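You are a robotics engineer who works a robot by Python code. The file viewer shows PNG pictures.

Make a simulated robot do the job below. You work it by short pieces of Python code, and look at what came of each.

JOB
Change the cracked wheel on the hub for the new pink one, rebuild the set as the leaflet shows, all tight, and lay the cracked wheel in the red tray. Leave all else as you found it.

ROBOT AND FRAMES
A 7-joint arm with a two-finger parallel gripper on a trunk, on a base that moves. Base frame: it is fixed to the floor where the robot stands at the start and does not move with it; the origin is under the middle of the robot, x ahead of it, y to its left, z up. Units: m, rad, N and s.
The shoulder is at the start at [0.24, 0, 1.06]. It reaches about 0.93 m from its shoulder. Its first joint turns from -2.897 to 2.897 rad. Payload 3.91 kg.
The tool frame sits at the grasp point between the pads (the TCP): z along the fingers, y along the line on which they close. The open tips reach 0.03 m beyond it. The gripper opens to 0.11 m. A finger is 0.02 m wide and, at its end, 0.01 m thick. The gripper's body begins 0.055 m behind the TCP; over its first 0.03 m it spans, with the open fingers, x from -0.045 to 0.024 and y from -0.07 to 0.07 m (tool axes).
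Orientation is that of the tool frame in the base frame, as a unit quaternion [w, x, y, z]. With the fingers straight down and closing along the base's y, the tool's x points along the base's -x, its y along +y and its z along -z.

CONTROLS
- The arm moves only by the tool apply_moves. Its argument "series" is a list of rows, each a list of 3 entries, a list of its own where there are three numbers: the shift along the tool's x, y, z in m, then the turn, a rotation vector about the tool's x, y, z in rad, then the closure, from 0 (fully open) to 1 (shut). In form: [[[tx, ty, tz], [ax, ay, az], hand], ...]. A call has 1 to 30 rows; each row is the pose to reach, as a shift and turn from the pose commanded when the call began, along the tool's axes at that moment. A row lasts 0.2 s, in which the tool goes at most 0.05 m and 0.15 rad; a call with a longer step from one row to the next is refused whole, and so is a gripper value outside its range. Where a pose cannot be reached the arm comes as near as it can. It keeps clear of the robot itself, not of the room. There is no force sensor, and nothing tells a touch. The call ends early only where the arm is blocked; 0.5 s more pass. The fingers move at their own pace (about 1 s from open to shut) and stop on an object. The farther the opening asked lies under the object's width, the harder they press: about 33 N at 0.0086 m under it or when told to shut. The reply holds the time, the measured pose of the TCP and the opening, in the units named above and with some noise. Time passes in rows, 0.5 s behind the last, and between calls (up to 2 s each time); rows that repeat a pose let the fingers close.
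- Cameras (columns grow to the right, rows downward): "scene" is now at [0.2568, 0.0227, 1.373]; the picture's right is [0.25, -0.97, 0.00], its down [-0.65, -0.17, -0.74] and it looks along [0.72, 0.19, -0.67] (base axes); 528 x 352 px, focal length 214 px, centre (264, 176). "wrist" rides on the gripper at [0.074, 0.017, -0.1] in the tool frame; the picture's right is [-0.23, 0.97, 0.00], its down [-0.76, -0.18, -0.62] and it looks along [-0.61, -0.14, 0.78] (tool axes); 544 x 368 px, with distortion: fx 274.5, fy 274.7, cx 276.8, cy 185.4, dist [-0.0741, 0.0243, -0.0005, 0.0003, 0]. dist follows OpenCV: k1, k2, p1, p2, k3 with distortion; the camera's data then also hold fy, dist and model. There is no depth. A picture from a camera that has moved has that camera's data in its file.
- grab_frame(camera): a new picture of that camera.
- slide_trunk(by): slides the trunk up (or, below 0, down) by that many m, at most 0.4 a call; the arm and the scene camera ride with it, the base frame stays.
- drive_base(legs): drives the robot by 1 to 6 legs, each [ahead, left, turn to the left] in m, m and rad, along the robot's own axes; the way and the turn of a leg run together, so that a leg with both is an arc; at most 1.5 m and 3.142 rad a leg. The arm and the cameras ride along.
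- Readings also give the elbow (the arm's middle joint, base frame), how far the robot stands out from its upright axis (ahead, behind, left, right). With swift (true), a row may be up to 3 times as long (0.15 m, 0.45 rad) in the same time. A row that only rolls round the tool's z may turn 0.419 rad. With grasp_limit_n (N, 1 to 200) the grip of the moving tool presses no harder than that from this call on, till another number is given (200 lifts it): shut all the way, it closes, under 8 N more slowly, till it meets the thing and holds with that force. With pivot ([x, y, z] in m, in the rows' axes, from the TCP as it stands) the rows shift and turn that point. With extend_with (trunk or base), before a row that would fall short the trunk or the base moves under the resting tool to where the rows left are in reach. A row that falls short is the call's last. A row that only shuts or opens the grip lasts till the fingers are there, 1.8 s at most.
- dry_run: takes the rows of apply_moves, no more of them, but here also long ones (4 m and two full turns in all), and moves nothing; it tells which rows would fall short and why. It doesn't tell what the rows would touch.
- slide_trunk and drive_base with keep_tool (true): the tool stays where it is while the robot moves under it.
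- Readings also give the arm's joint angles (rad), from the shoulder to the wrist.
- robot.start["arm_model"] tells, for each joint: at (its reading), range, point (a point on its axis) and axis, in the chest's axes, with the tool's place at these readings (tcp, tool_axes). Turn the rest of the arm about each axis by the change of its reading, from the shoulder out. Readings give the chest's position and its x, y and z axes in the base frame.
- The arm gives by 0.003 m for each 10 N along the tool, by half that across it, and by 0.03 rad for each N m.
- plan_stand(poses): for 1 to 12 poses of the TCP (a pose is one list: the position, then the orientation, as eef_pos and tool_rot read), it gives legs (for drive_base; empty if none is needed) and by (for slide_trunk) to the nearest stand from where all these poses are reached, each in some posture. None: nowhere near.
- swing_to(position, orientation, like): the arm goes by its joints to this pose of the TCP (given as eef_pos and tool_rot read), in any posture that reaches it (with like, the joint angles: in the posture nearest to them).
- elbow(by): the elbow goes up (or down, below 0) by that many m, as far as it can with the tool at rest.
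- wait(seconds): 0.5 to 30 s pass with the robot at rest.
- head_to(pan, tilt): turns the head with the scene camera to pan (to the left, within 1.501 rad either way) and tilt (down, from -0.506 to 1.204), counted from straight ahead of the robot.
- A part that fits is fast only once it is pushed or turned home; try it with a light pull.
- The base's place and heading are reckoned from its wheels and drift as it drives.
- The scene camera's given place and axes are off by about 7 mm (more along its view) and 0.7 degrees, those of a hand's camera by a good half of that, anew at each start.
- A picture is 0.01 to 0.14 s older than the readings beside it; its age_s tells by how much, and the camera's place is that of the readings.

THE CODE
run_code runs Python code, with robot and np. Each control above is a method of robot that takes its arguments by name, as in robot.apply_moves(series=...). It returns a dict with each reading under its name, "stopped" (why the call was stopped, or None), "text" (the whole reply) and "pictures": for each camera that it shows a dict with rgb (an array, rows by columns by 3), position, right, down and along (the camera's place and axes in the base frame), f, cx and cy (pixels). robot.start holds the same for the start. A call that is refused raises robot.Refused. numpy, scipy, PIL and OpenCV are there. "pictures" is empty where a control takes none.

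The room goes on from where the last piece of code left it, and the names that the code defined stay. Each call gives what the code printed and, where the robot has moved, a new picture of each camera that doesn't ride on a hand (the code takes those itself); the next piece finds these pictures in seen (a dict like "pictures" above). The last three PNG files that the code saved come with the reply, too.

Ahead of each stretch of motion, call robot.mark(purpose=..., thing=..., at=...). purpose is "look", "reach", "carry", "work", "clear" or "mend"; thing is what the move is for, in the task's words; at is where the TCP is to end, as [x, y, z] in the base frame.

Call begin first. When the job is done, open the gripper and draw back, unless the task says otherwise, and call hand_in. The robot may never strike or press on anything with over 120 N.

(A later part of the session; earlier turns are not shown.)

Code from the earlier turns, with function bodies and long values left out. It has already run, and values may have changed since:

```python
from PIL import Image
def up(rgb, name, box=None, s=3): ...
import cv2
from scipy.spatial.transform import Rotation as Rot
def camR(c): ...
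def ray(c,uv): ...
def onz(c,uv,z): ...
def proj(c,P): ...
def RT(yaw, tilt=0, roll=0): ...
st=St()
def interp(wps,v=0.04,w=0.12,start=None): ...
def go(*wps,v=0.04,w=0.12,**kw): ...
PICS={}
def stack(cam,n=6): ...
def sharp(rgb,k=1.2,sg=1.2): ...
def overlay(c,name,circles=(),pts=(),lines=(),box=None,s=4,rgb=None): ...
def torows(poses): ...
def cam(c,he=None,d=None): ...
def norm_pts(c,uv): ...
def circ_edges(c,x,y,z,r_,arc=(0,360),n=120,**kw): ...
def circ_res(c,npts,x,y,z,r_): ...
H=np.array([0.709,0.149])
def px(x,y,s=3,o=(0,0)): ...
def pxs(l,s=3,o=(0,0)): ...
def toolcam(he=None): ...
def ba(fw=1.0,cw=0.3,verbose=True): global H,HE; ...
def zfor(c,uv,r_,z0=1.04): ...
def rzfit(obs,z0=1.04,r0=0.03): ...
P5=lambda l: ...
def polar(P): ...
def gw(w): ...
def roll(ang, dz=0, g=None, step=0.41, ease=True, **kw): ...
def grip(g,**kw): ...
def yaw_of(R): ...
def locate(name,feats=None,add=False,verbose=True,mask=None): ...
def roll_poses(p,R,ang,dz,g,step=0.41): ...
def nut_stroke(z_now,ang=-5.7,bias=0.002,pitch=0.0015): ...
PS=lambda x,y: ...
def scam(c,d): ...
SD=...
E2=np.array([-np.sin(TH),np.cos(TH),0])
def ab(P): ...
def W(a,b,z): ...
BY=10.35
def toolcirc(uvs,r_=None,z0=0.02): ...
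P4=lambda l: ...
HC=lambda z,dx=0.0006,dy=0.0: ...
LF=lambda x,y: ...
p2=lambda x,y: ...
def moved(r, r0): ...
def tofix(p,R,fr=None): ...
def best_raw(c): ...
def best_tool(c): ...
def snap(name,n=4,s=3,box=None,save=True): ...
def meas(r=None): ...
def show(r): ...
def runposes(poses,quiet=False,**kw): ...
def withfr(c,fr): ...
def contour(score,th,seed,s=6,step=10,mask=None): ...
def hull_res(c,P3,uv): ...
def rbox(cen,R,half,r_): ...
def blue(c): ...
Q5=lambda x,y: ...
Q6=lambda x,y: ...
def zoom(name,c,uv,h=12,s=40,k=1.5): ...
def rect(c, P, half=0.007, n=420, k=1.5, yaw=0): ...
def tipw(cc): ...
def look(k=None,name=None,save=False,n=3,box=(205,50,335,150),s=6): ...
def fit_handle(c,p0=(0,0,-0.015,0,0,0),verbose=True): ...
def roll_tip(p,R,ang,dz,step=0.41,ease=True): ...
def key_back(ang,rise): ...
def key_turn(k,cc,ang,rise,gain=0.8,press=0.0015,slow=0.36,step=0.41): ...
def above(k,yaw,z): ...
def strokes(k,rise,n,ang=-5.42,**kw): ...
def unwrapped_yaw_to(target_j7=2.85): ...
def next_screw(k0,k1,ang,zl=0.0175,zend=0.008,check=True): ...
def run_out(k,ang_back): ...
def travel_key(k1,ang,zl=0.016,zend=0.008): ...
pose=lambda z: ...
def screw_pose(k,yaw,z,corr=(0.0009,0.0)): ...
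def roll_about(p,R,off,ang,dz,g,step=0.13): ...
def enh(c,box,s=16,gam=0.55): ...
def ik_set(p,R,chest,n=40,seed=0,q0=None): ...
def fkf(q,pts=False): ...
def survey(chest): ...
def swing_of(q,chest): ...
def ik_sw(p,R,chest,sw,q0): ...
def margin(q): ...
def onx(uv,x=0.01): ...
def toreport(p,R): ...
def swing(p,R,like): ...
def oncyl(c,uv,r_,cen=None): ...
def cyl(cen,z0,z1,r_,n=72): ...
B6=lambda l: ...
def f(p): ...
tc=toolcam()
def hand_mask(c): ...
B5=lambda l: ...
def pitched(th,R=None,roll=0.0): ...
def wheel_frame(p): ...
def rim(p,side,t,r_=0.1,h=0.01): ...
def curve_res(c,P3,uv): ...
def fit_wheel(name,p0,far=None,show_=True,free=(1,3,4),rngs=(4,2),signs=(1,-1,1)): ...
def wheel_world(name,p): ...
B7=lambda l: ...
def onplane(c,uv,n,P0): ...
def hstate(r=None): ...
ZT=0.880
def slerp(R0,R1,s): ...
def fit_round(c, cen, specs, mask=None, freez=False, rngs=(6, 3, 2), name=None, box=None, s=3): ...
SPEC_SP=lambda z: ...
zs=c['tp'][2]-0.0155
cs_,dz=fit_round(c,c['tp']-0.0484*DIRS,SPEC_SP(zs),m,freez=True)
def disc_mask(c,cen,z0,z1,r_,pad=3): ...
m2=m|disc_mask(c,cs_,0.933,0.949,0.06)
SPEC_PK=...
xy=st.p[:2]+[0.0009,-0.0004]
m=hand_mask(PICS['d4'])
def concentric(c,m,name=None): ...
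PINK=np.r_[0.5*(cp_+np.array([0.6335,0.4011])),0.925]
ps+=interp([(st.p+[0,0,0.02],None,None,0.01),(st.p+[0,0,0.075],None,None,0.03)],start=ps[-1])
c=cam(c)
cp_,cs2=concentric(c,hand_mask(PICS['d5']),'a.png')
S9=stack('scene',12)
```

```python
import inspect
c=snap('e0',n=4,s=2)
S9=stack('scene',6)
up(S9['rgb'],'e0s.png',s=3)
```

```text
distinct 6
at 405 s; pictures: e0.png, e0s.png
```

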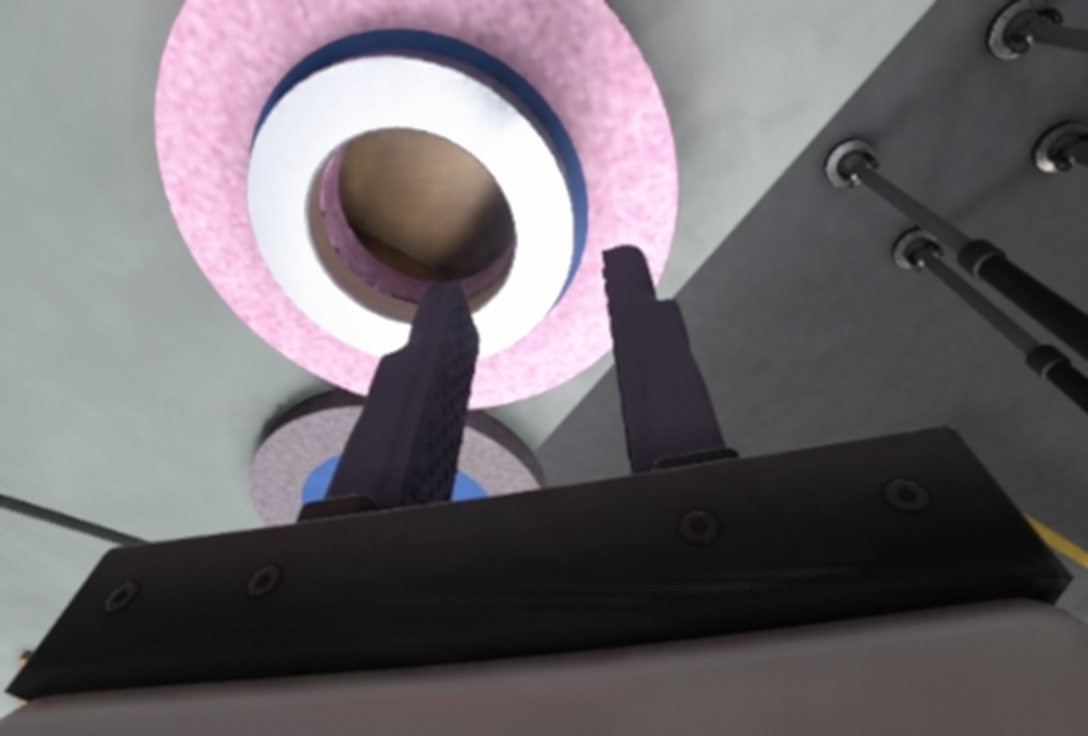

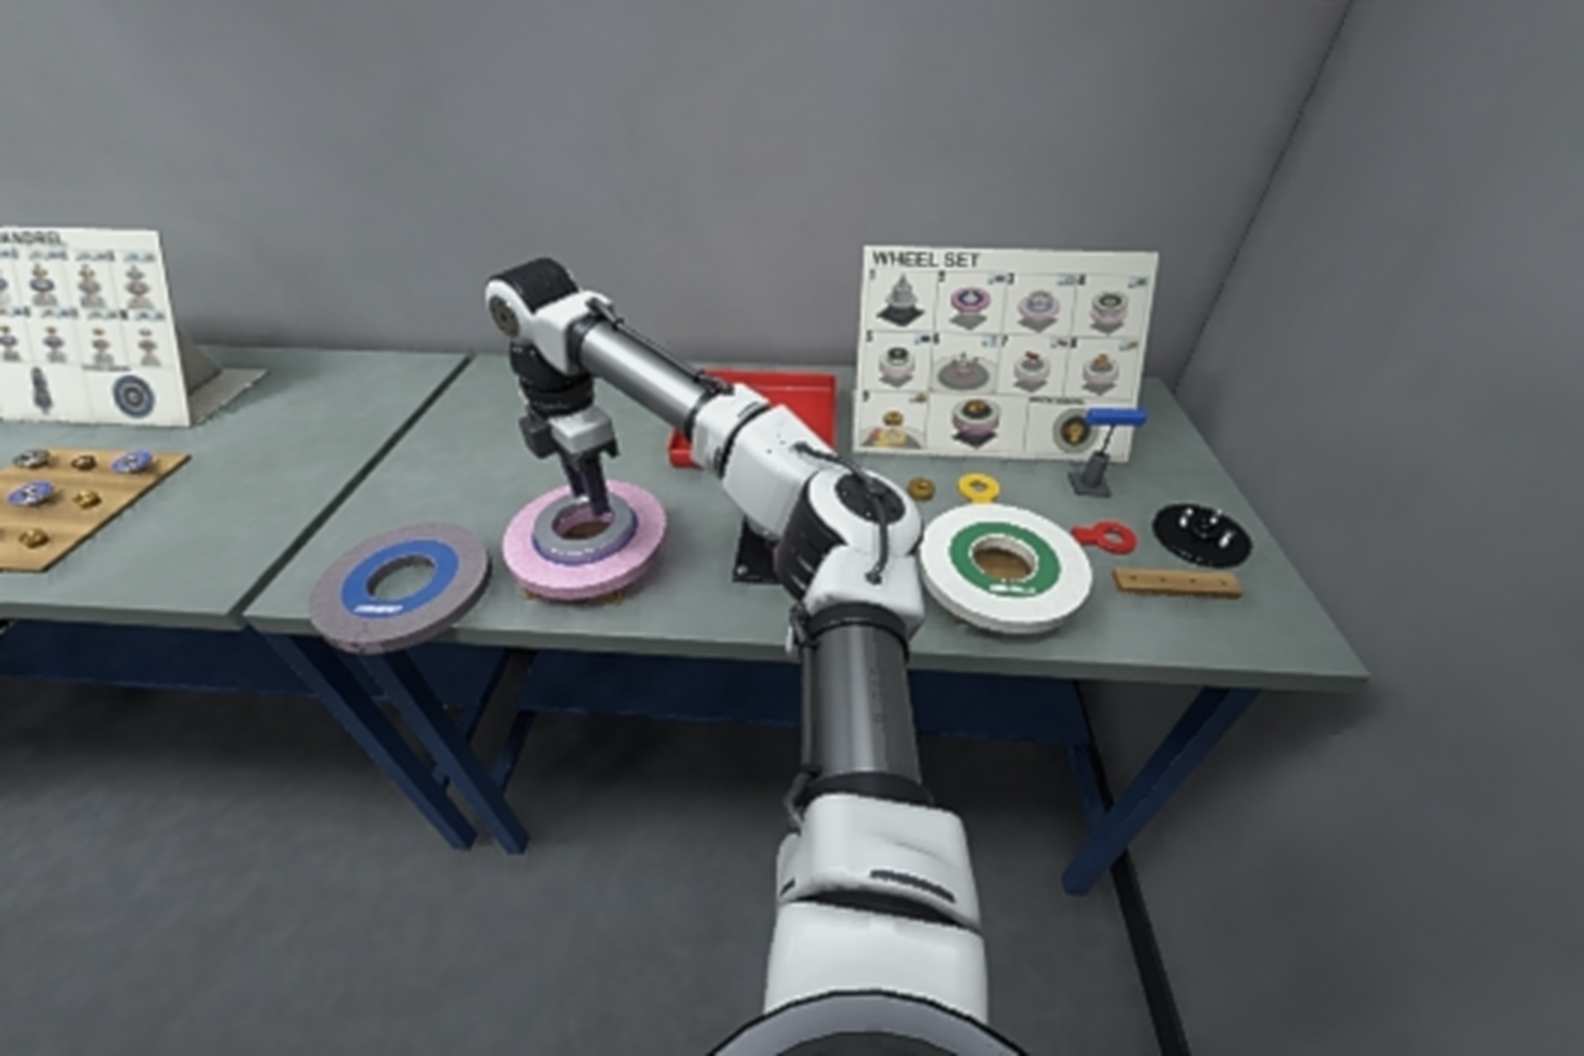

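```python
Ps=W(-0.032,-0.115,0.884)
for k,c in PICS.items():
    try:
        cc=cam(c) if 'meas' in c else c
        q=(Ps-np.array(cc['position']))@camR(cc)
        uv=proj(cc,Ps)[0]
        if q[2]>0 and 0<uv[0]<cc['rgb'].shape[1] and 0<uv[1]<cc['rgb'].shape[0]:
            print(k,np.round(uv),round(float(np.linalg.norm(q)),3),end=' | ')
    except Exception as e: pass
print(); print(list(PICS.keys()))
```

```text
w1 [193.  56.] 0.401 | S2 [298. 201.] 0.661 | w2 [331. 116.] 0.41 | y1 [165.  56.] 0.351 | y2 [153.  63.] 0.318 | y3 [166.  53.] 0.355 | r1 [268. 154.] 0.369 | r2 [268. 172.] 0.337 | r3 [269. 150.] 0.38 | k5 [347.  24.] 0.407 | S6 [270. 232.] 0.694 | f1 [270. 152.] 0.376 | f2 [268. 175.] 0.33 | f3 [267. 172.] 0.334 | g1 [219. 141.] 0.335 | g2 [216. 150.] 0.318 | g3 [217. 149.] 0.32 | g4 [253. 179.] 0.359 | g5 [251. 188.] 0.343 | g6 [167. 137.] 0.329 | f4 [157.  62.] 0.327 | f5 [146.  68.] 0.302 | f6 [149.  66.] 0.309 | S7 [270. 232.] 0.693 | h6 [353. 222.] 0.297 | h7 [331. 223.] 0.298 | h8 [329. 223.] 0.298 | S8 [293. 189.] 0.822 | 
['w1', 's1', 'leaf', 'S2', 'w2', 'w3', 'w4', 'w5', 'w6', 'n3', 'n4', 'n5', 'p1', 'p2', 'y1', 'y2', 'y3', 'y4', 'r1', 'r2', 'r3', 'r4', 'r5', 'k1', 'k2', 'k3', 'k4', 'k5', 'k6', 'k7', 'k8', 'k9', 'k10', 'a', 'b', 'x3', 'x5', 'x7', 'x9', 'k11', 'k12', 'k13', 'S6', 'x14', 'x16', 'x18', 'x20', 'x23', 'x26', 'x28', 'x30', 'x32', 'x35', 'x38', 'x40', 'x42', 'x44', 'k14', 'k15', 'k16', 'f1', 'f2', 'f3', 'g1', 'g2', 'g3', 'g4', 'g5', 'g6', 'f4', 'f5', 'f6', 'f7', 'S7', 'f8', 'f9', 'h1', 'h2', 'h3', 'h4', 'h5', 'h6', 'h7', 'h8', 'c1', 'c2', 'c3', 'c4', 'c5', 'c6', 'S8', 'c7', 'c8', 'd1', 'd2', 'd3', 'd4', 'd5', 'e0']
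at 405 s; pictures: none, as the robot has not moved
```

```python
ims=[]
for k in ['f4','f5','f6','S7','h6','h7','h8','S8']:
    c=PICS[k]; cc=cam(c) if 'meas' in c else c
    u,v=np.round(proj(cc,Ps)[0]).astype(int)
    a=enh(c,(u-25,v-25,u+25,v+25),s=8,gam=0.8); a=a.copy(); cv2.putText(a,k,(5,25),0,0.9,(255,0,0),2); ims.append(a)
Image.fromarray(np.vstack([np.hstack(ims[:4]),np.hstack(ims[4:])])).save('t.png')
```

```text
at 405 s; pictures: t.png
```

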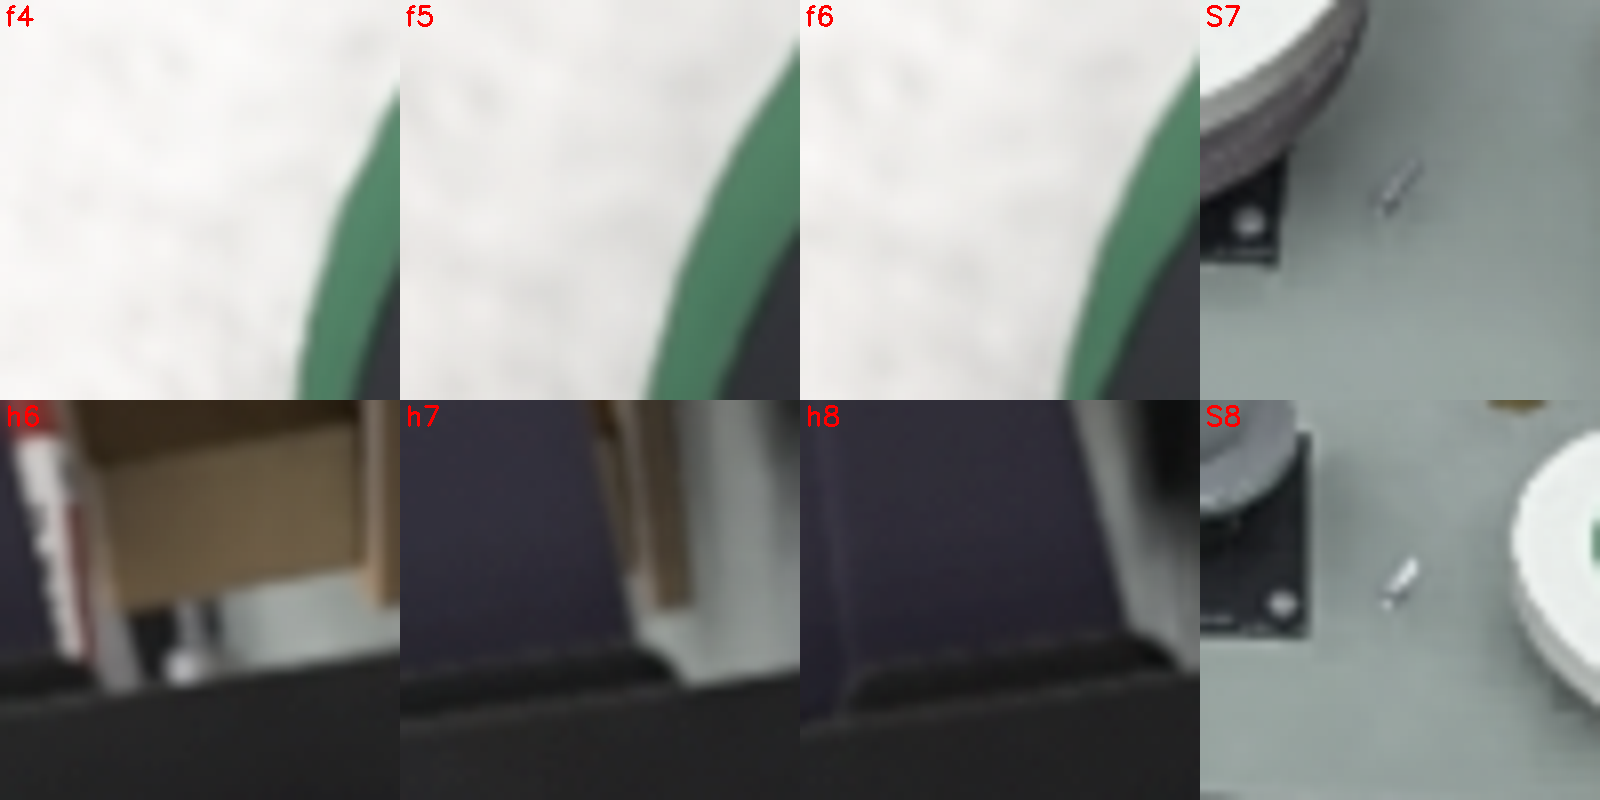

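```python
AM=robot.start['arm_model']
print([ (j['range']) for j in AM['joints']] if 'joints' in AM else AM.keys())
q=np.array(st.last['joint angles']); ch=np.array(st.last['chest position']); print(np.round(q,2),ch)
T,R_,P=fkf(q,True); print(np.round(P+ch,3),T+ch)
print(swing_of(q,ch))
```

```text
dict_keys(['at', 'range', 'point', 'axis', 'slides', 'tcp', 'tool_axes'])
[-0.1   1.51 -1.26  1.16  1.38 -1.82 -1.32] [ 0.0024 -0.0303  1.162 ]
[[ 0.102 -0.03   1.262]
 [ 0.102 -0.03   1.162]
 [ 0.21  -0.019  1.155]
 [ 0.457  0.04   1.15 ]
 [ 0.527  0.135  1.173]
 [ 0.606  0.359  1.234]
 [ 0.606  0.359  1.164]] [0.6066 0.3587 1.0293]
73.25360745368761
at 405 s; pictures: none, as the robot has not moved
```

```python
RNG=np.array(AM['range']); print(RNG)
def wrapq(q):
    return (q+np.pi)%(2*np.pi)-np.pi
def sols(p,R,ch,sws=(0,30,50,70,90,110,140,-40,-70),seeds=None):
    out=[]
    for sw in sws:
        for q0 in (seeds or [np.array([-0.1,1.51,-1.26,1.16,1.38,-1.82,x]) for x in (-2,0,2)]):
            qq,e=ik_sw(p,R,ch,sw,q0)
            if e<1e-3:
                qq=wrapq(qq); m=np.minimum(qq-RNG[:,0],RNG[:,1]-qq)
                out.append((sw,np.round(qq,2),round(m.min(),2),int(m.argmin())+1)); break
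    return out
hd=BY-21   # heading of the screw's axis from near end to far end
for tilt in (45,35,25):
    R=RT(hd+180,tilt,0); 
    p=W(-0.025,-0.118,0.885)-R@np.array([0,0,0.025])
    print('tilt',tilt,np.round(R[:,0],2),np.round(R[:,2],2))
    for s_ in sols(p,R,ch): print('  ',s_)
```

```text
[[-2.8623  2.8623]
 [-1.1519  2.1642]
 [-2.5656  2.5656]
 [ 0.0349  2.5656]
 [-2.8623  2.8623]
 [-2.0071  2.0071]
 [-3.002   3.002 ]]
tilt 45 [ 0.69 -0.13 -0.71] [-0.69  0.13 -0.71]
tilt 35 [ 0.81 -0.15 -0.57] [-0.56  0.11 -0.82]
tilt 25 [ 0.89 -0.17 -0.42] [-0.42  0.08 -0.91]
   (0, array([-0.06,  1.15,  0.  ,  0.64,  0.13, -2.22, -2.84]), np.float64(-0.21), 6)
   (30, array([ 0.11,  1.2 , -0.56,  0.64,  0.73, -2.15, -2.66]), np.float64(-0.14), 6)
   (50, array([ 0.2 ,  1.27, -0.92,  0.64,  1.1 , -2.06, -2.58]), np.float64(-0.05), 6)
   (70, array([ 0.25,  1.37, -1.27,  0.64,  1.45, -1.95, -2.55]), np.float64(0.05), 6)
   (90, array([ 0.26,  1.48, -1.6 ,  0.64,  1.78, -1.85, -2.55]), np.float64(0.16), 6)
   (110, array([ 0.24,  1.59, -1.93,  0.64,  2.1 , -1.74, -2.59]), np.float64(0.26), 6)
   (140, array([ 0.15,  1.72, -2.44,  0.64,  2.59, -1.63, -2.71]), np.float64(0.13), 3)
   (-40, array([-0.28,  1.23,  0.75,  0.64, -0.68, -2.16, -3.1 ]), np.float64(-0.15), 6)
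   (-70, array([-0.37,  1.37,  1.27,  0.64, -1.23, -2.02,  3.08]), np.float64(-0.08), 7)
at 405 s; pictures: none, as the robot has not moved
```

```python
hd=BY-21
Pa=W(-0.03,-0.122,1.0)
robot.mark(purpose='mend',thing='fallen flange screw',at=W(-0.028,-0.117,0.911).tolist())
def arc(p0,p1,ctrl,n,R_of,g0,g1):
    # smooth Bezier path through control points
    from math import comb
    C=[np.array(p0)]+[np.array(c) for c in ctrl]+[np.array(p1)]; m=len(C)-1
    ts=np.linspace(0,1,400); B=np.array([sum(comb(m,i)*t**i*(1-t)**(m-i)*C[i] for i in range(m+1)) for t in ts])
    L=np.r_[0,np.cumsum(np.linalg.norm(np.diff(B,axis=0),axis=1))]
    out=[]
    for k in range(1,n+1):
        s=k/n; out.append((np.array([np.interp(s*L[-1],L,B[:,j]) for j in range(3)]),R_of(s),g0+(g1-g0)*s))
    return out
ps=arc(st.p,Pa,[W(-0.09,0.15,1.17),W(-0.10,-0.14,1.19)],21,lambda s:RT(146.3+(hd-146.3)*min(1,s*21/20)),st.g,gw(0.026))
for p,R,g in ps: print(np.round(ab(p),3),round(p[2],3),end='; ')
print(robot.dry_run(series=torows(ps))['text'])
```

```text
[-0.069  0.213  1.049] 1.049; [-0.072  0.198  1.066] 1.066; [-0.075  0.182  1.082] 1.082; [-0.077  0.164  1.095] 1.095; [-0.079  0.144  1.107] 1.107; [-0.081  0.124  1.117] 1.117; [-0.082  0.102  1.125] 1.125; [-0.083  0.08   1.131] 1.131; [-0.084  0.058  1.136] 1.136; [-0.084  0.035  1.138] 1.138; [-0.083  0.012  1.139] 1.139; [-0.082 -0.01   1.137] 1.137; [-0.079 -0.033  1.132] 1.132; [-0.076 -0.054  1.125] 1.125; [-0.072 -0.074  1.114] 1.114; [-0.067 -0.091  1.1  ] 1.1; [-0.06  -0.105  1.083] 1.083; [-0.053 -0.115  1.063] 1.063; [-0.046 -0.12   1.043] 1.043; [-0.038 -0.123  1.021] 1.021; [-0.03  -0.122  1.   ] 1.0; every row is in reach
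at 405 s; pictures: scene
```

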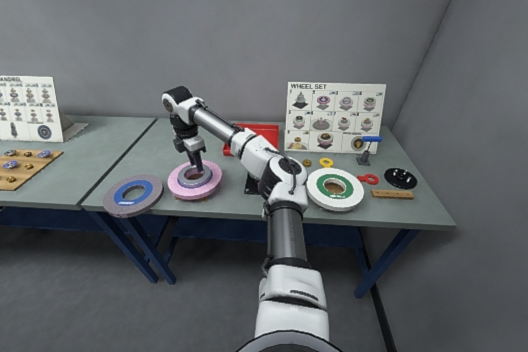

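```python
r=runposes(ps)
c=snap('e1',n=4,s=2)
cc=cam(c); u,v=np.round(proj(cc,Ps)[0]).astype(int); print(u,v)
Image.fromarray(enh(c,(u-40,v-40,u+40,v+40),s=12,gam=0.9)).save('t.png'); print((u-40,v-40))
```

```text
t 409.9 pos [0.7044 0.024  1.0005] err_mm [ 0.8 -0.6  0.5] rot err [ 0.     0.004 -0.002] w 0.0254 stop None q [0.588, 1.651, -1.552, 1.347, 1.646, -1.607, 0.948]
278 83
(np.int64(238), np.int64(43))
at 410 s; pictures: scene, e1.png, t.png
```

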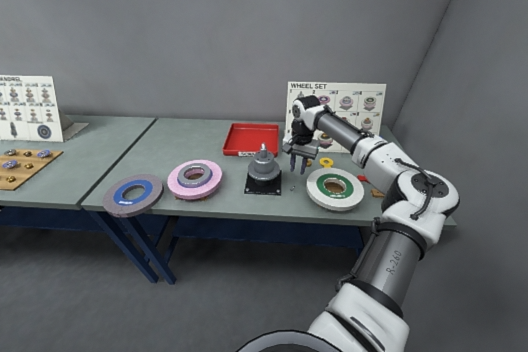

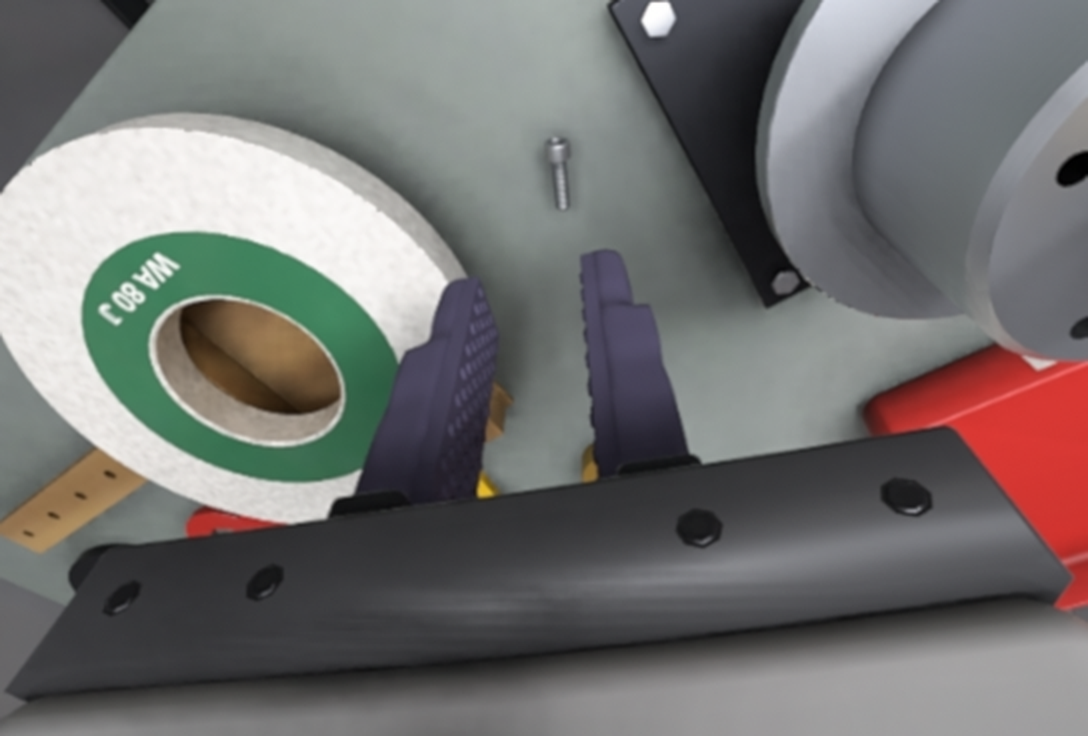

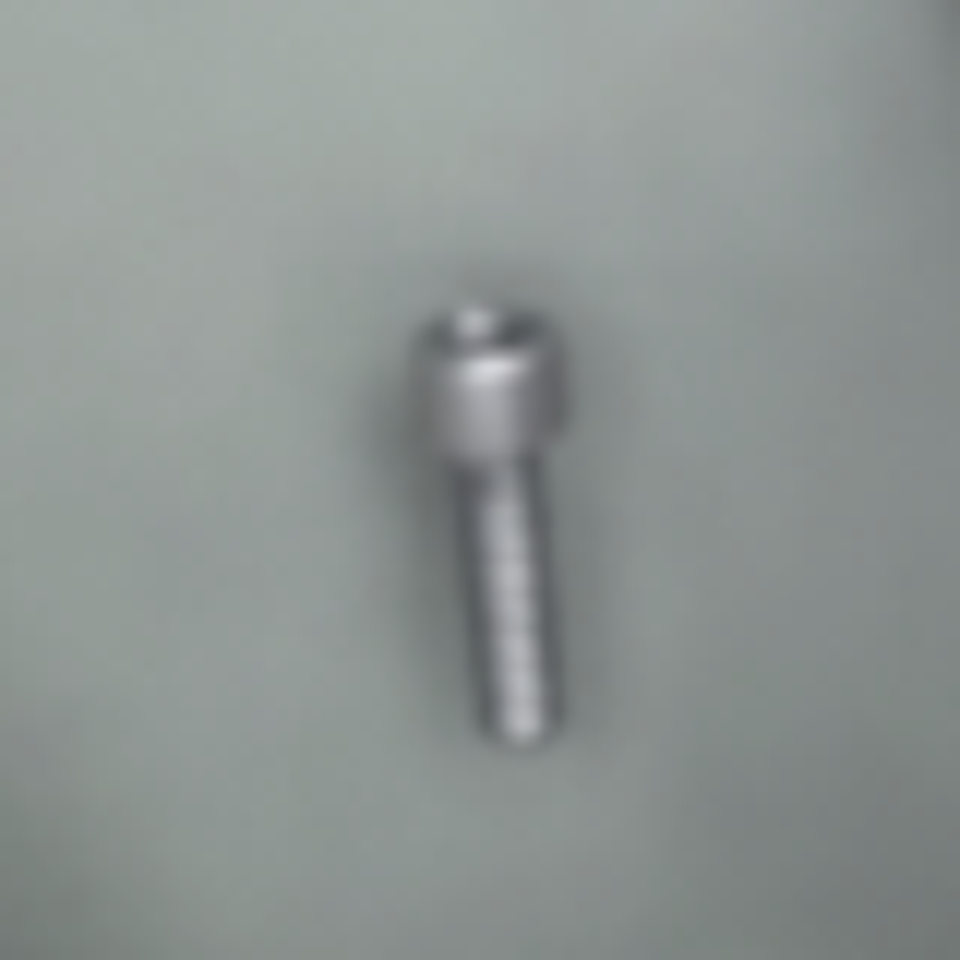

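```python
o=(238,43)
Ph=onz(cc,px(490,335,12,o),0.8852); Pt=onz(cc,px(523,728,12,o),0.883)
print(ab(Ph),ab(Pt),np.linalg.norm(Ph-Pt)); d=Pt-Ph; hd2=np.degrees(np.arctan2(d[1],d[0])); print('heading',hd2)
def cylpts(P0,P1,r,n=24):
    ax=(P1-P0)/np.linalg.norm(P1-P0); u=np.cross(ax,[0.3,0.2,1]); u/=np.linalg.norm(u); v=np.cross(ax,u); t=np.linspace(0,2*np.pi,n+1)
    ring=np.outer(np.cos(t),u)*r+np.outer(np.sin(t),v)*r
    return [P0+ring,P1+ring]
def screw_lines(Ph,s,L=0.025):
    return cylpts(Ph,Ph+0.006*s,0.005)+cylpts(Ph+0.006*s,Ph+(0.006+L)*s,0.003)
s_=d/np.linalg.norm(d)
overlay(cc,'t.png',lines=screw_lines(Ph,s_),box=(238,43,318,123),s=12)
# hand geometry from the picture: body corners
for uv in [(950,428),(1072,580),(105,548),(8,692)]:
    o_,d_=ray(tc,px(*uv,2)); print(uv,[np.round(o_+d_*(z-o_[2])/d_[2],3) for z in (-0.055,)],[np.round(o_+d_*(0.024-o_[0])/d_[0],3)])
```

```text
[-0.0403 -0.109   0.8852] [-0.0168 -0.1219  0.883 ] 0.02690488541775512
heading -18.402990814912886
(950, 428) [array([ 0.019,  0.057, -0.055])] [array([ 0.024,  0.053, -0.059])]
(1072, 580) [array([-0.022,  0.085, -0.055])] [array([ 0.024,  0.054, -0.077])]
(105, 548) [array([ 0.02 , -0.059, -0.055])] [array([ 0.024, -0.053, -0.059])]
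(8, 692) [array([-0.022, -0.122, -0.055])] [array([ 0.024, -0.051, -0.077])]
at 410 s; pictures: t.png
```

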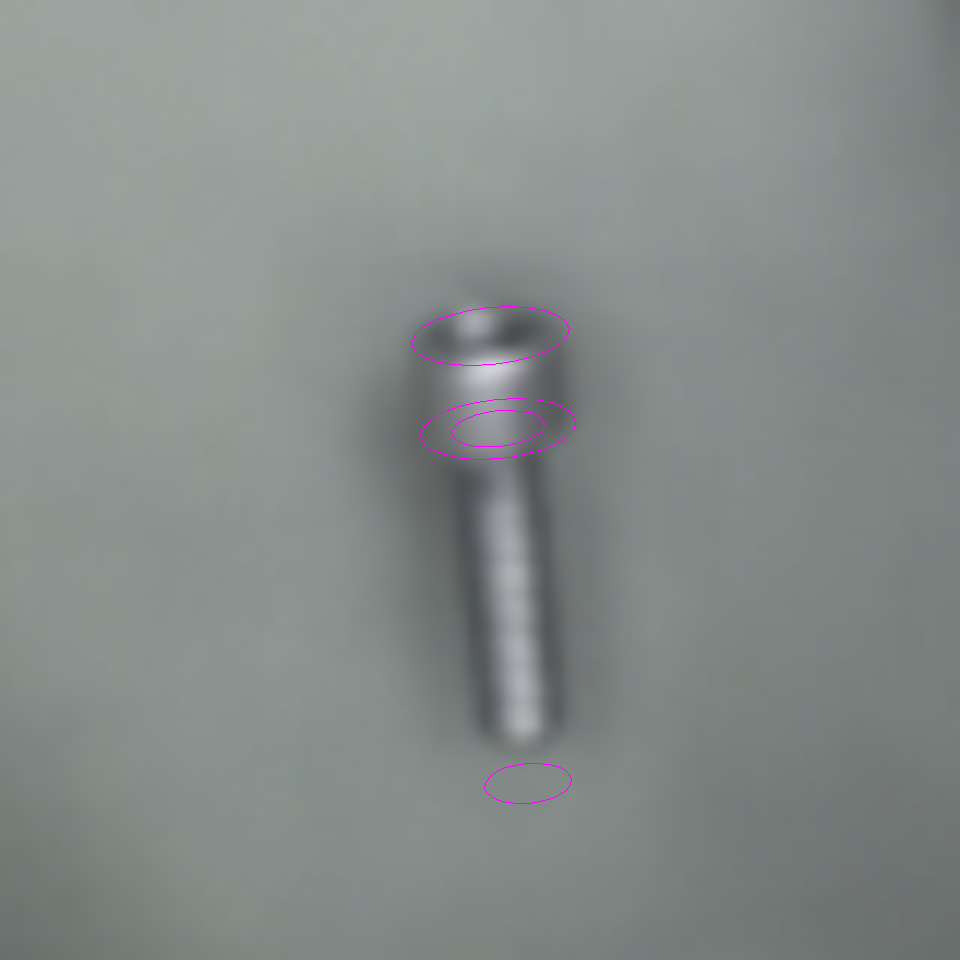

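```python
S10=stack('scene',8)
def boxlines(p,R,x0,x1,y0,y1,z0,z1):
    L=[]
    for z in (z0,z1): L.append(np.array([[x0,y0,z],[x1,y0,z],[x1,y1,z],[x0,y1,z],[x0,y0,z]]))
    for x in (x0,x1):
        for y in (y0,y1): L.append(np.array([[x,y,z0],[x,y,z1]]))
    return [p+l@R.T for l in L]
def handlines(p,R): return boxlines(p,R,-0.045,0.024,-0.06,0.06,-0.085,-0.055)
sc=scam(S10,SD); p,R=meas()
u,v=np.round(proj(sc,p+[0,0,0.08])[0]).astype(int)
overlay(sc,'t.png',lines=handlines(p,R),pts=[p+R@np.array([0.072,0.0212,-0.0999]),p],box=(u-40,v-40,u+40,v+40),s=12)
sc9=scam(S9,SD); p9,R9=PICS['e0']['cmd']
u,v=np.round(proj(sc9,p9+[0,0,0.08])[0]).astype(int)
overlay(sc9,'t2.png',lines=handlines(p9,R9),pts=[p9+R9@np.array([0.072,0.0212,-0.0999]),p9],box=(u-40,v-40,u+40,v+40),s=12)
```

```text
distinct 8
at 410 s; pictures: t.png, t2.png
```

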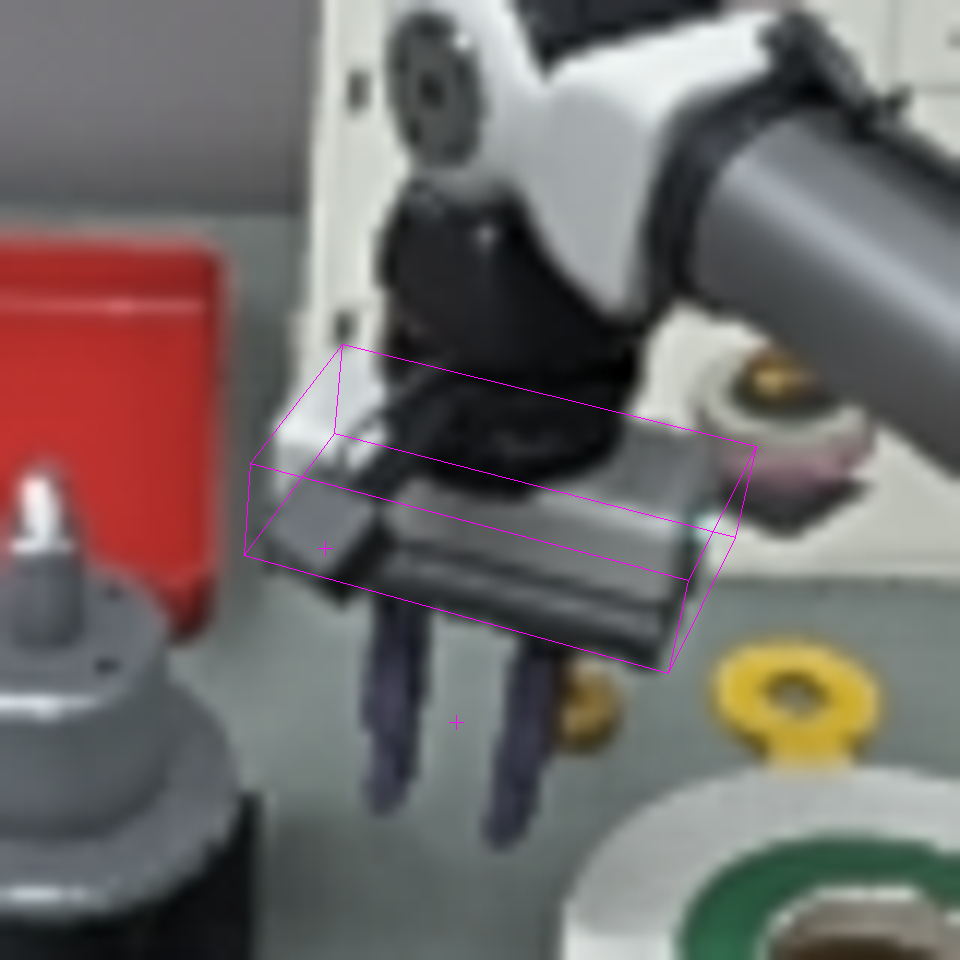

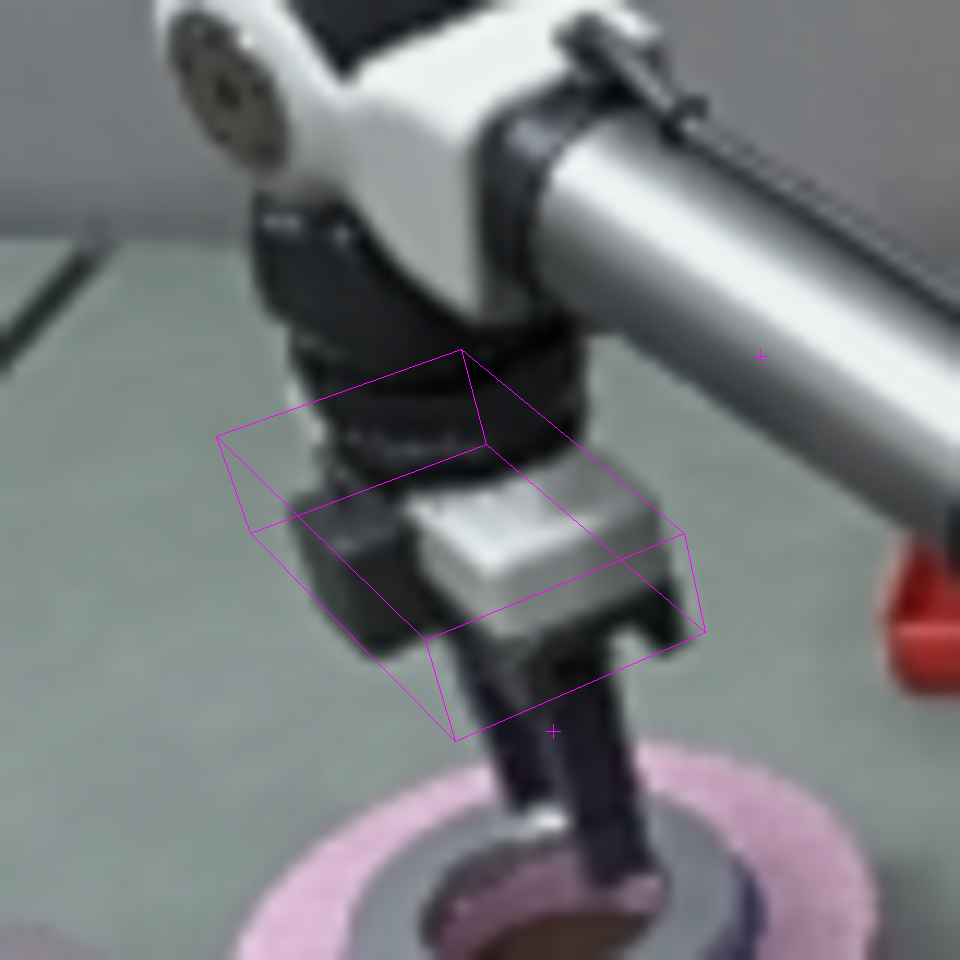

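```python
def boxpts(x0,x1,y0,y1,z0,z1,n=9):
    g=np.meshgrid(np.linspace(x0,x1,n),np.linspace(y0,y1,2*n),np.linspace(z0,z1,n)); return np.c_[g[0].ravel(),g[1].ravel(),g[2].ravel()]
HANDP=np.vstack([boxpts(-0.024,0.024,-0.056,0.056,-0.108,-0.055),boxpts(-0.045,0,-0.03,0.03,-0.108,-0.055),boxpts(0.055,0.095,0.0,0.04,-0.125,-0.085),boxpts(-0.04,0.04,-0.04,0.04,-0.2,-0.108)])
def dcyl(P,c,r,z0,z1):
    dr=np.hypot(P[:,0]-c[0],P[:,1]-c[1])-r; dz=np.maximum(z0-P[:,2],P[:,2]-z1)
    return np.where((dr>0)&(dz>0),np.hypot(dr,dz),np.maximum(dr,dz)).min()
def clear_hub(p,R):
    P=p+HANDP@R.T
    return np.round(1000*np.array([dcyl(P,H,0.06,0.88,0.9555),dcyl(P,H,0.038,0.95,1.009),dcyl(P,H,0.012,1,1.064),dcyl(P,W(-0.045,-0.2605,0),0.1,0.88,0.924)]))
sdir=np.array([np.cos(np.radians(hd2)),np.sin(np.radians(hd2)),0]); Hc=Ph+0.003*sdir; Hc[2]=0.885
def pickpose(al,lean=0,gap=0.0008):
    R=Rot.from_rotvec(sdir*np.radians(lean)).as_matrix()@RT(hd2,al,180)
    corner=np.array([-0.01,0,0.03]); a=np.radians(al)
    # pad's span at the height of the axis: from -h/tan(a).. choose its middle
    h=0.005-gap; mid=(h/np.tan(a)-h*np.tan(a))/2
    cw=Hc-sdir*mid; cw[2]=ZT+gap
    return cw-R@corner,R
for al in (30,35,40,45):
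    for lean in (0,4):
        p,R=pickpose(al,lean); print(al,lean,np.round(ab(p),4),clear_hub(p,R),np.round(R.T@(Hc-p),4), np.round(R[:,2],2))
```

```text
30 0 [-0.0454 -0.1062  0.9118] [ 3. 21. 48. 46.] [-0.0058 -0.      0.0276] [ 0.47 -0.16 -0.87]
30 4 [-0.0464 -0.1081  0.9117] [ 9. 27. 55. 41.] [-0.0058 -0.0003  0.0276] [ 0.49 -0.1  -0.86]
35 0 [-0.0469 -0.1054  0.9111] [ 3. 21. 50. 46.] [-0.0063  0.      0.0274] [ 0.54 -0.18 -0.82]
35 4 [-0.0479 -0.1072  0.911 ] [ 9. 27. 57. 41.] [-0.0063 -0.0003  0.0274] [ 0.56 -0.13 -0.82]
40 0 [-0.0485 -0.1045  0.9102] [ 3. 22. 54. 47.] [-0.0067  0.      0.0273] [ 0.61 -0.2  -0.77]
40 4 [-0.0495 -0.1063  0.9101] [ 9. 28. 59. 42.] [-0.0067 -0.0003  0.0273] [ 0.63 -0.15 -0.76]
45 0 [-0.0501 -0.1036  0.9091] [ 4. 23. 58. 48.] [-0.007  0.     0.027] [ 0.67 -0.22 -0.71]
45 4 [-0.051  -0.1054  0.909 ] [10. 29. 62. 43.] [-0.007  -0.0003  0.027 ] [ 0.69 -0.18 -0.71]
at 410 s; pictures: none, as the robot has not moved
```

```python
pg,Rg=pickpose(40,3,0.0005)
pre=pg+np.array([0,0,0.022])-sdir*0.008
p0=st.p.copy(); n=24
def Rof(s):
    return Rot.from_rotvec(sdir*np.radians(3*s)).as_matrix()@RT(hd+(hd2-hd)*s,40*s,-0-(180*s))
ps=[]
for k in range(1,n+1):
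    s=k/n; sz=s**2.2
    p=p0+(pre-p0)*np.array([s,s,sz])-np.r_[E2[:2],0]*0.012*np.sin(np.pi*s)
    ps.append((p,Rof(s),st.g+(gw(0.019)-st.g)*s))
print(np.abs(ps[-1][1]-Rg).max())
print(np.min([clear_hub(p,R) for p,R,g in ps],0), np.round(ps[11][1][:,0],2))
print(max(np.linalg.norm(Rot.from_matrix(ps[i][1].T@ps[i+1][1]).as_rotvec()) for i in range(n-1)))
print(robot.dry_run(series=torows(ps+[(pg,Rg,st.g)]))['text'])
```

```text
2.220446049250313e-16
[22. 28. 54. 64.] [-0.25 -0.97 -0.03]
0.1285800705353607
every row is in reach
at 410 s; pictures: scene
```

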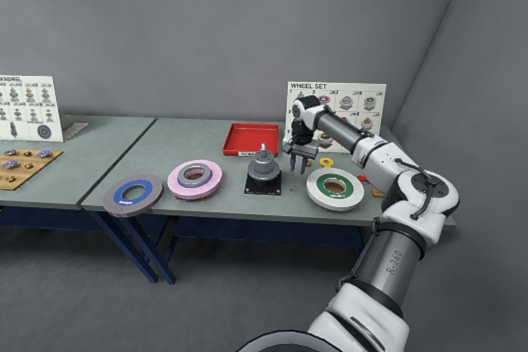

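```python
robot.mark(purpose='mend',thing='fallen flange screw',at=pg.tolist())
r=runposes(ps)
c=snap('e2',n=4,s=2); cc=cam(c)
s_=(Pt-Ph)/np.linalg.norm(Pt-Ph)
u,v=np.round(proj(cc,Ph+0.012*s_)[0]).astype(int)
overlay(cc,'t.png',lines=screw_lines(Ph,s_,0.0208),box=(u-50,v-50,u+50,v+50),s=10); print(u-50,v-50)
```

```text
t 415.2 pos [0.6742 0.0383 0.9324] err_mm [ 0.1 -1.3  0.5] rot err [-0.    -0.001  0.002] w 0.0197 stop None q [0.658, 1.845, -1.974, 1.951, 0.916, -1.152, -1.25]
223 88
at 415 s; pictures: scene, e2.png, t.png
```

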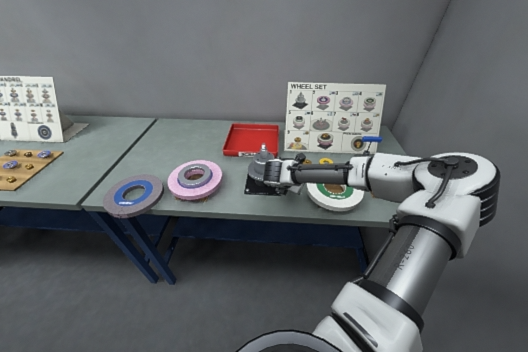

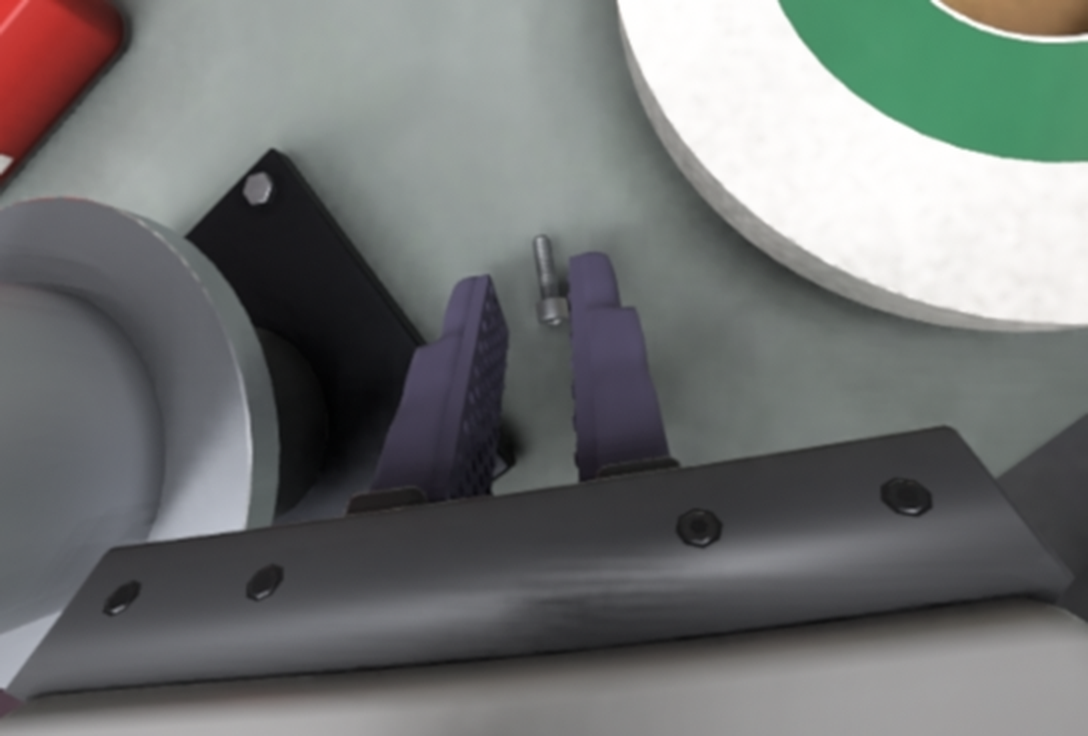

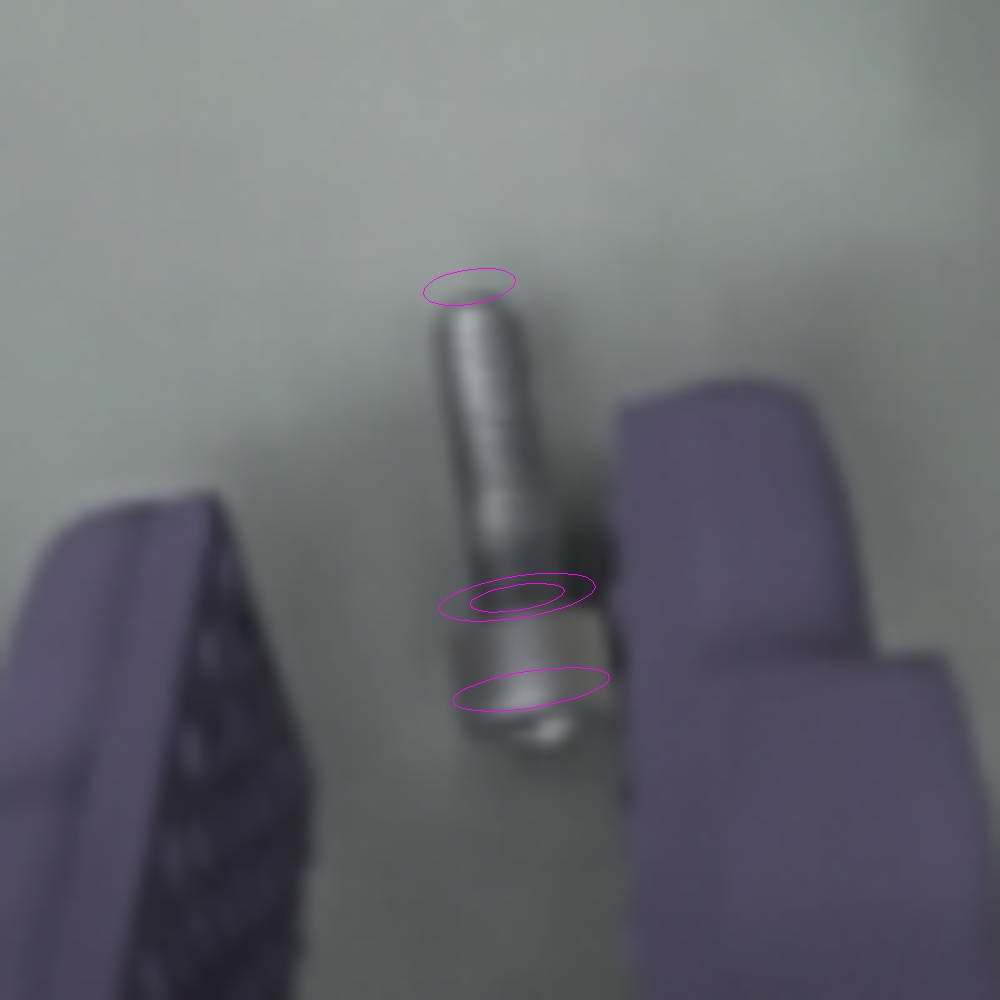

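```python
o=(223,88)
Ph2=onz(cc,px(538,726,10,o),0.8852); Pt2=onz(cc,px(477,316,10,o),0.883)
d=Pt2-Ph2; print(ab(Ph2),ab(Pt2),np.linalg.norm(d),np.degrees(np.arctan2(d[1],d[0])))
print('cam tool - cmd',np.round(1000*(cc['tp']-st.p),1))
hd2=(hd2+np.degrees(np.arctan2(d[1],d[0])))/2
sdir=np.array([np.cos(np.radians(hd2)),np.sin(np.radians(hd2)),0]); Hc=Ph2+0.003*sdir; Hc[2]=0.885
pg,Rg=pickpose(40,3,0.0005); pg=pg-(cc['tp']-st.p)*[1,1,0]*0.7
print(ab(pg),clear_hub(pg,Rg))
r=go((pg+[0,0,0.004],Rg,gw(0.019),0.012),(pg,Rg,gw(0.016),0.004))
c=snap('e3',n=4,s=2,save=False); cc=cam(c)
overlay(cc,'t.png',lines=screw_lines(Ph2,d/np.linalg.norm(d),0.0208),box=(223,88,323,188),s=10)
```

```text
[-0.0424 -0.1079  0.8852] [-0.0187 -0.1211  0.883 ] 0.027179765917508213 -18.66807388671334
cam tool - cmd [ 0.4 -1.3  0.5]
[-0.0515 -0.1037  0.9099] [ 8. 26. 58. 45.]
t 416.8 pos [0.6783 0.0389 0.9104] err_mm [-0.8  0.2  0.5] rot err [-0.    -0.002 -0.002] w 0.0158 stop None q [0.639, 1.799, -2.005, 1.92, 0.873, -1.148, -1.234]
at 417 s; pictures: scene, t.png
```

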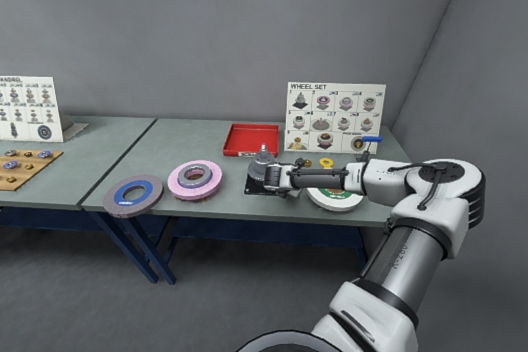

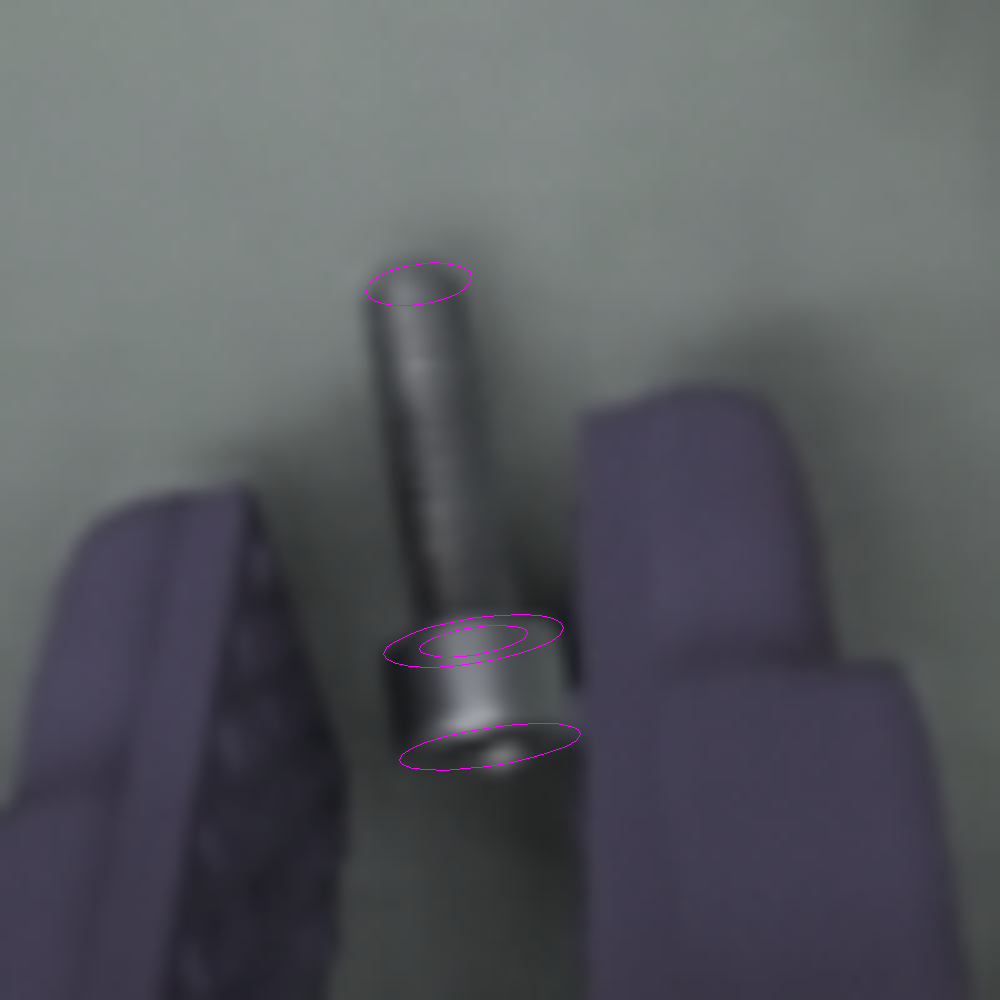

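```python
print('head in tool',np.round(cc['tR'].T@(Hc-cc['tp']),4))
pg2=pg+[0,0,-0.0007]
r=runposes([(pg2,Rg,gw(0.013)),(pg2,Rg,gw(0.010)),(pg2,Rg,gw(0.007)),(pg2,Rg,gw(0.004)),(pg2,Rg,gw(0.004))])
c=snap('e4',n=4,s=2,save=False); cc=cam(c)
overlay(cc,'t.png',lines=screw_lines(Ph2,d/np.linalg.norm(d),0.0208),box=(223,88,323,188),s=10)
```

```text
head in tool [-0.0059 -0.0001  0.028 ]
t 418.0 pos [0.6785 0.0382 0.9087] err_mm [-0.6 -0.5 -0.5] rot err [-0.002 -0.003 -0.003] w 0.0089 stop None q [0.637, 1.799, -2.005, 1.918, 0.873, -1.152, -1.232]
at 418 s; pictures: scene, t.png
```

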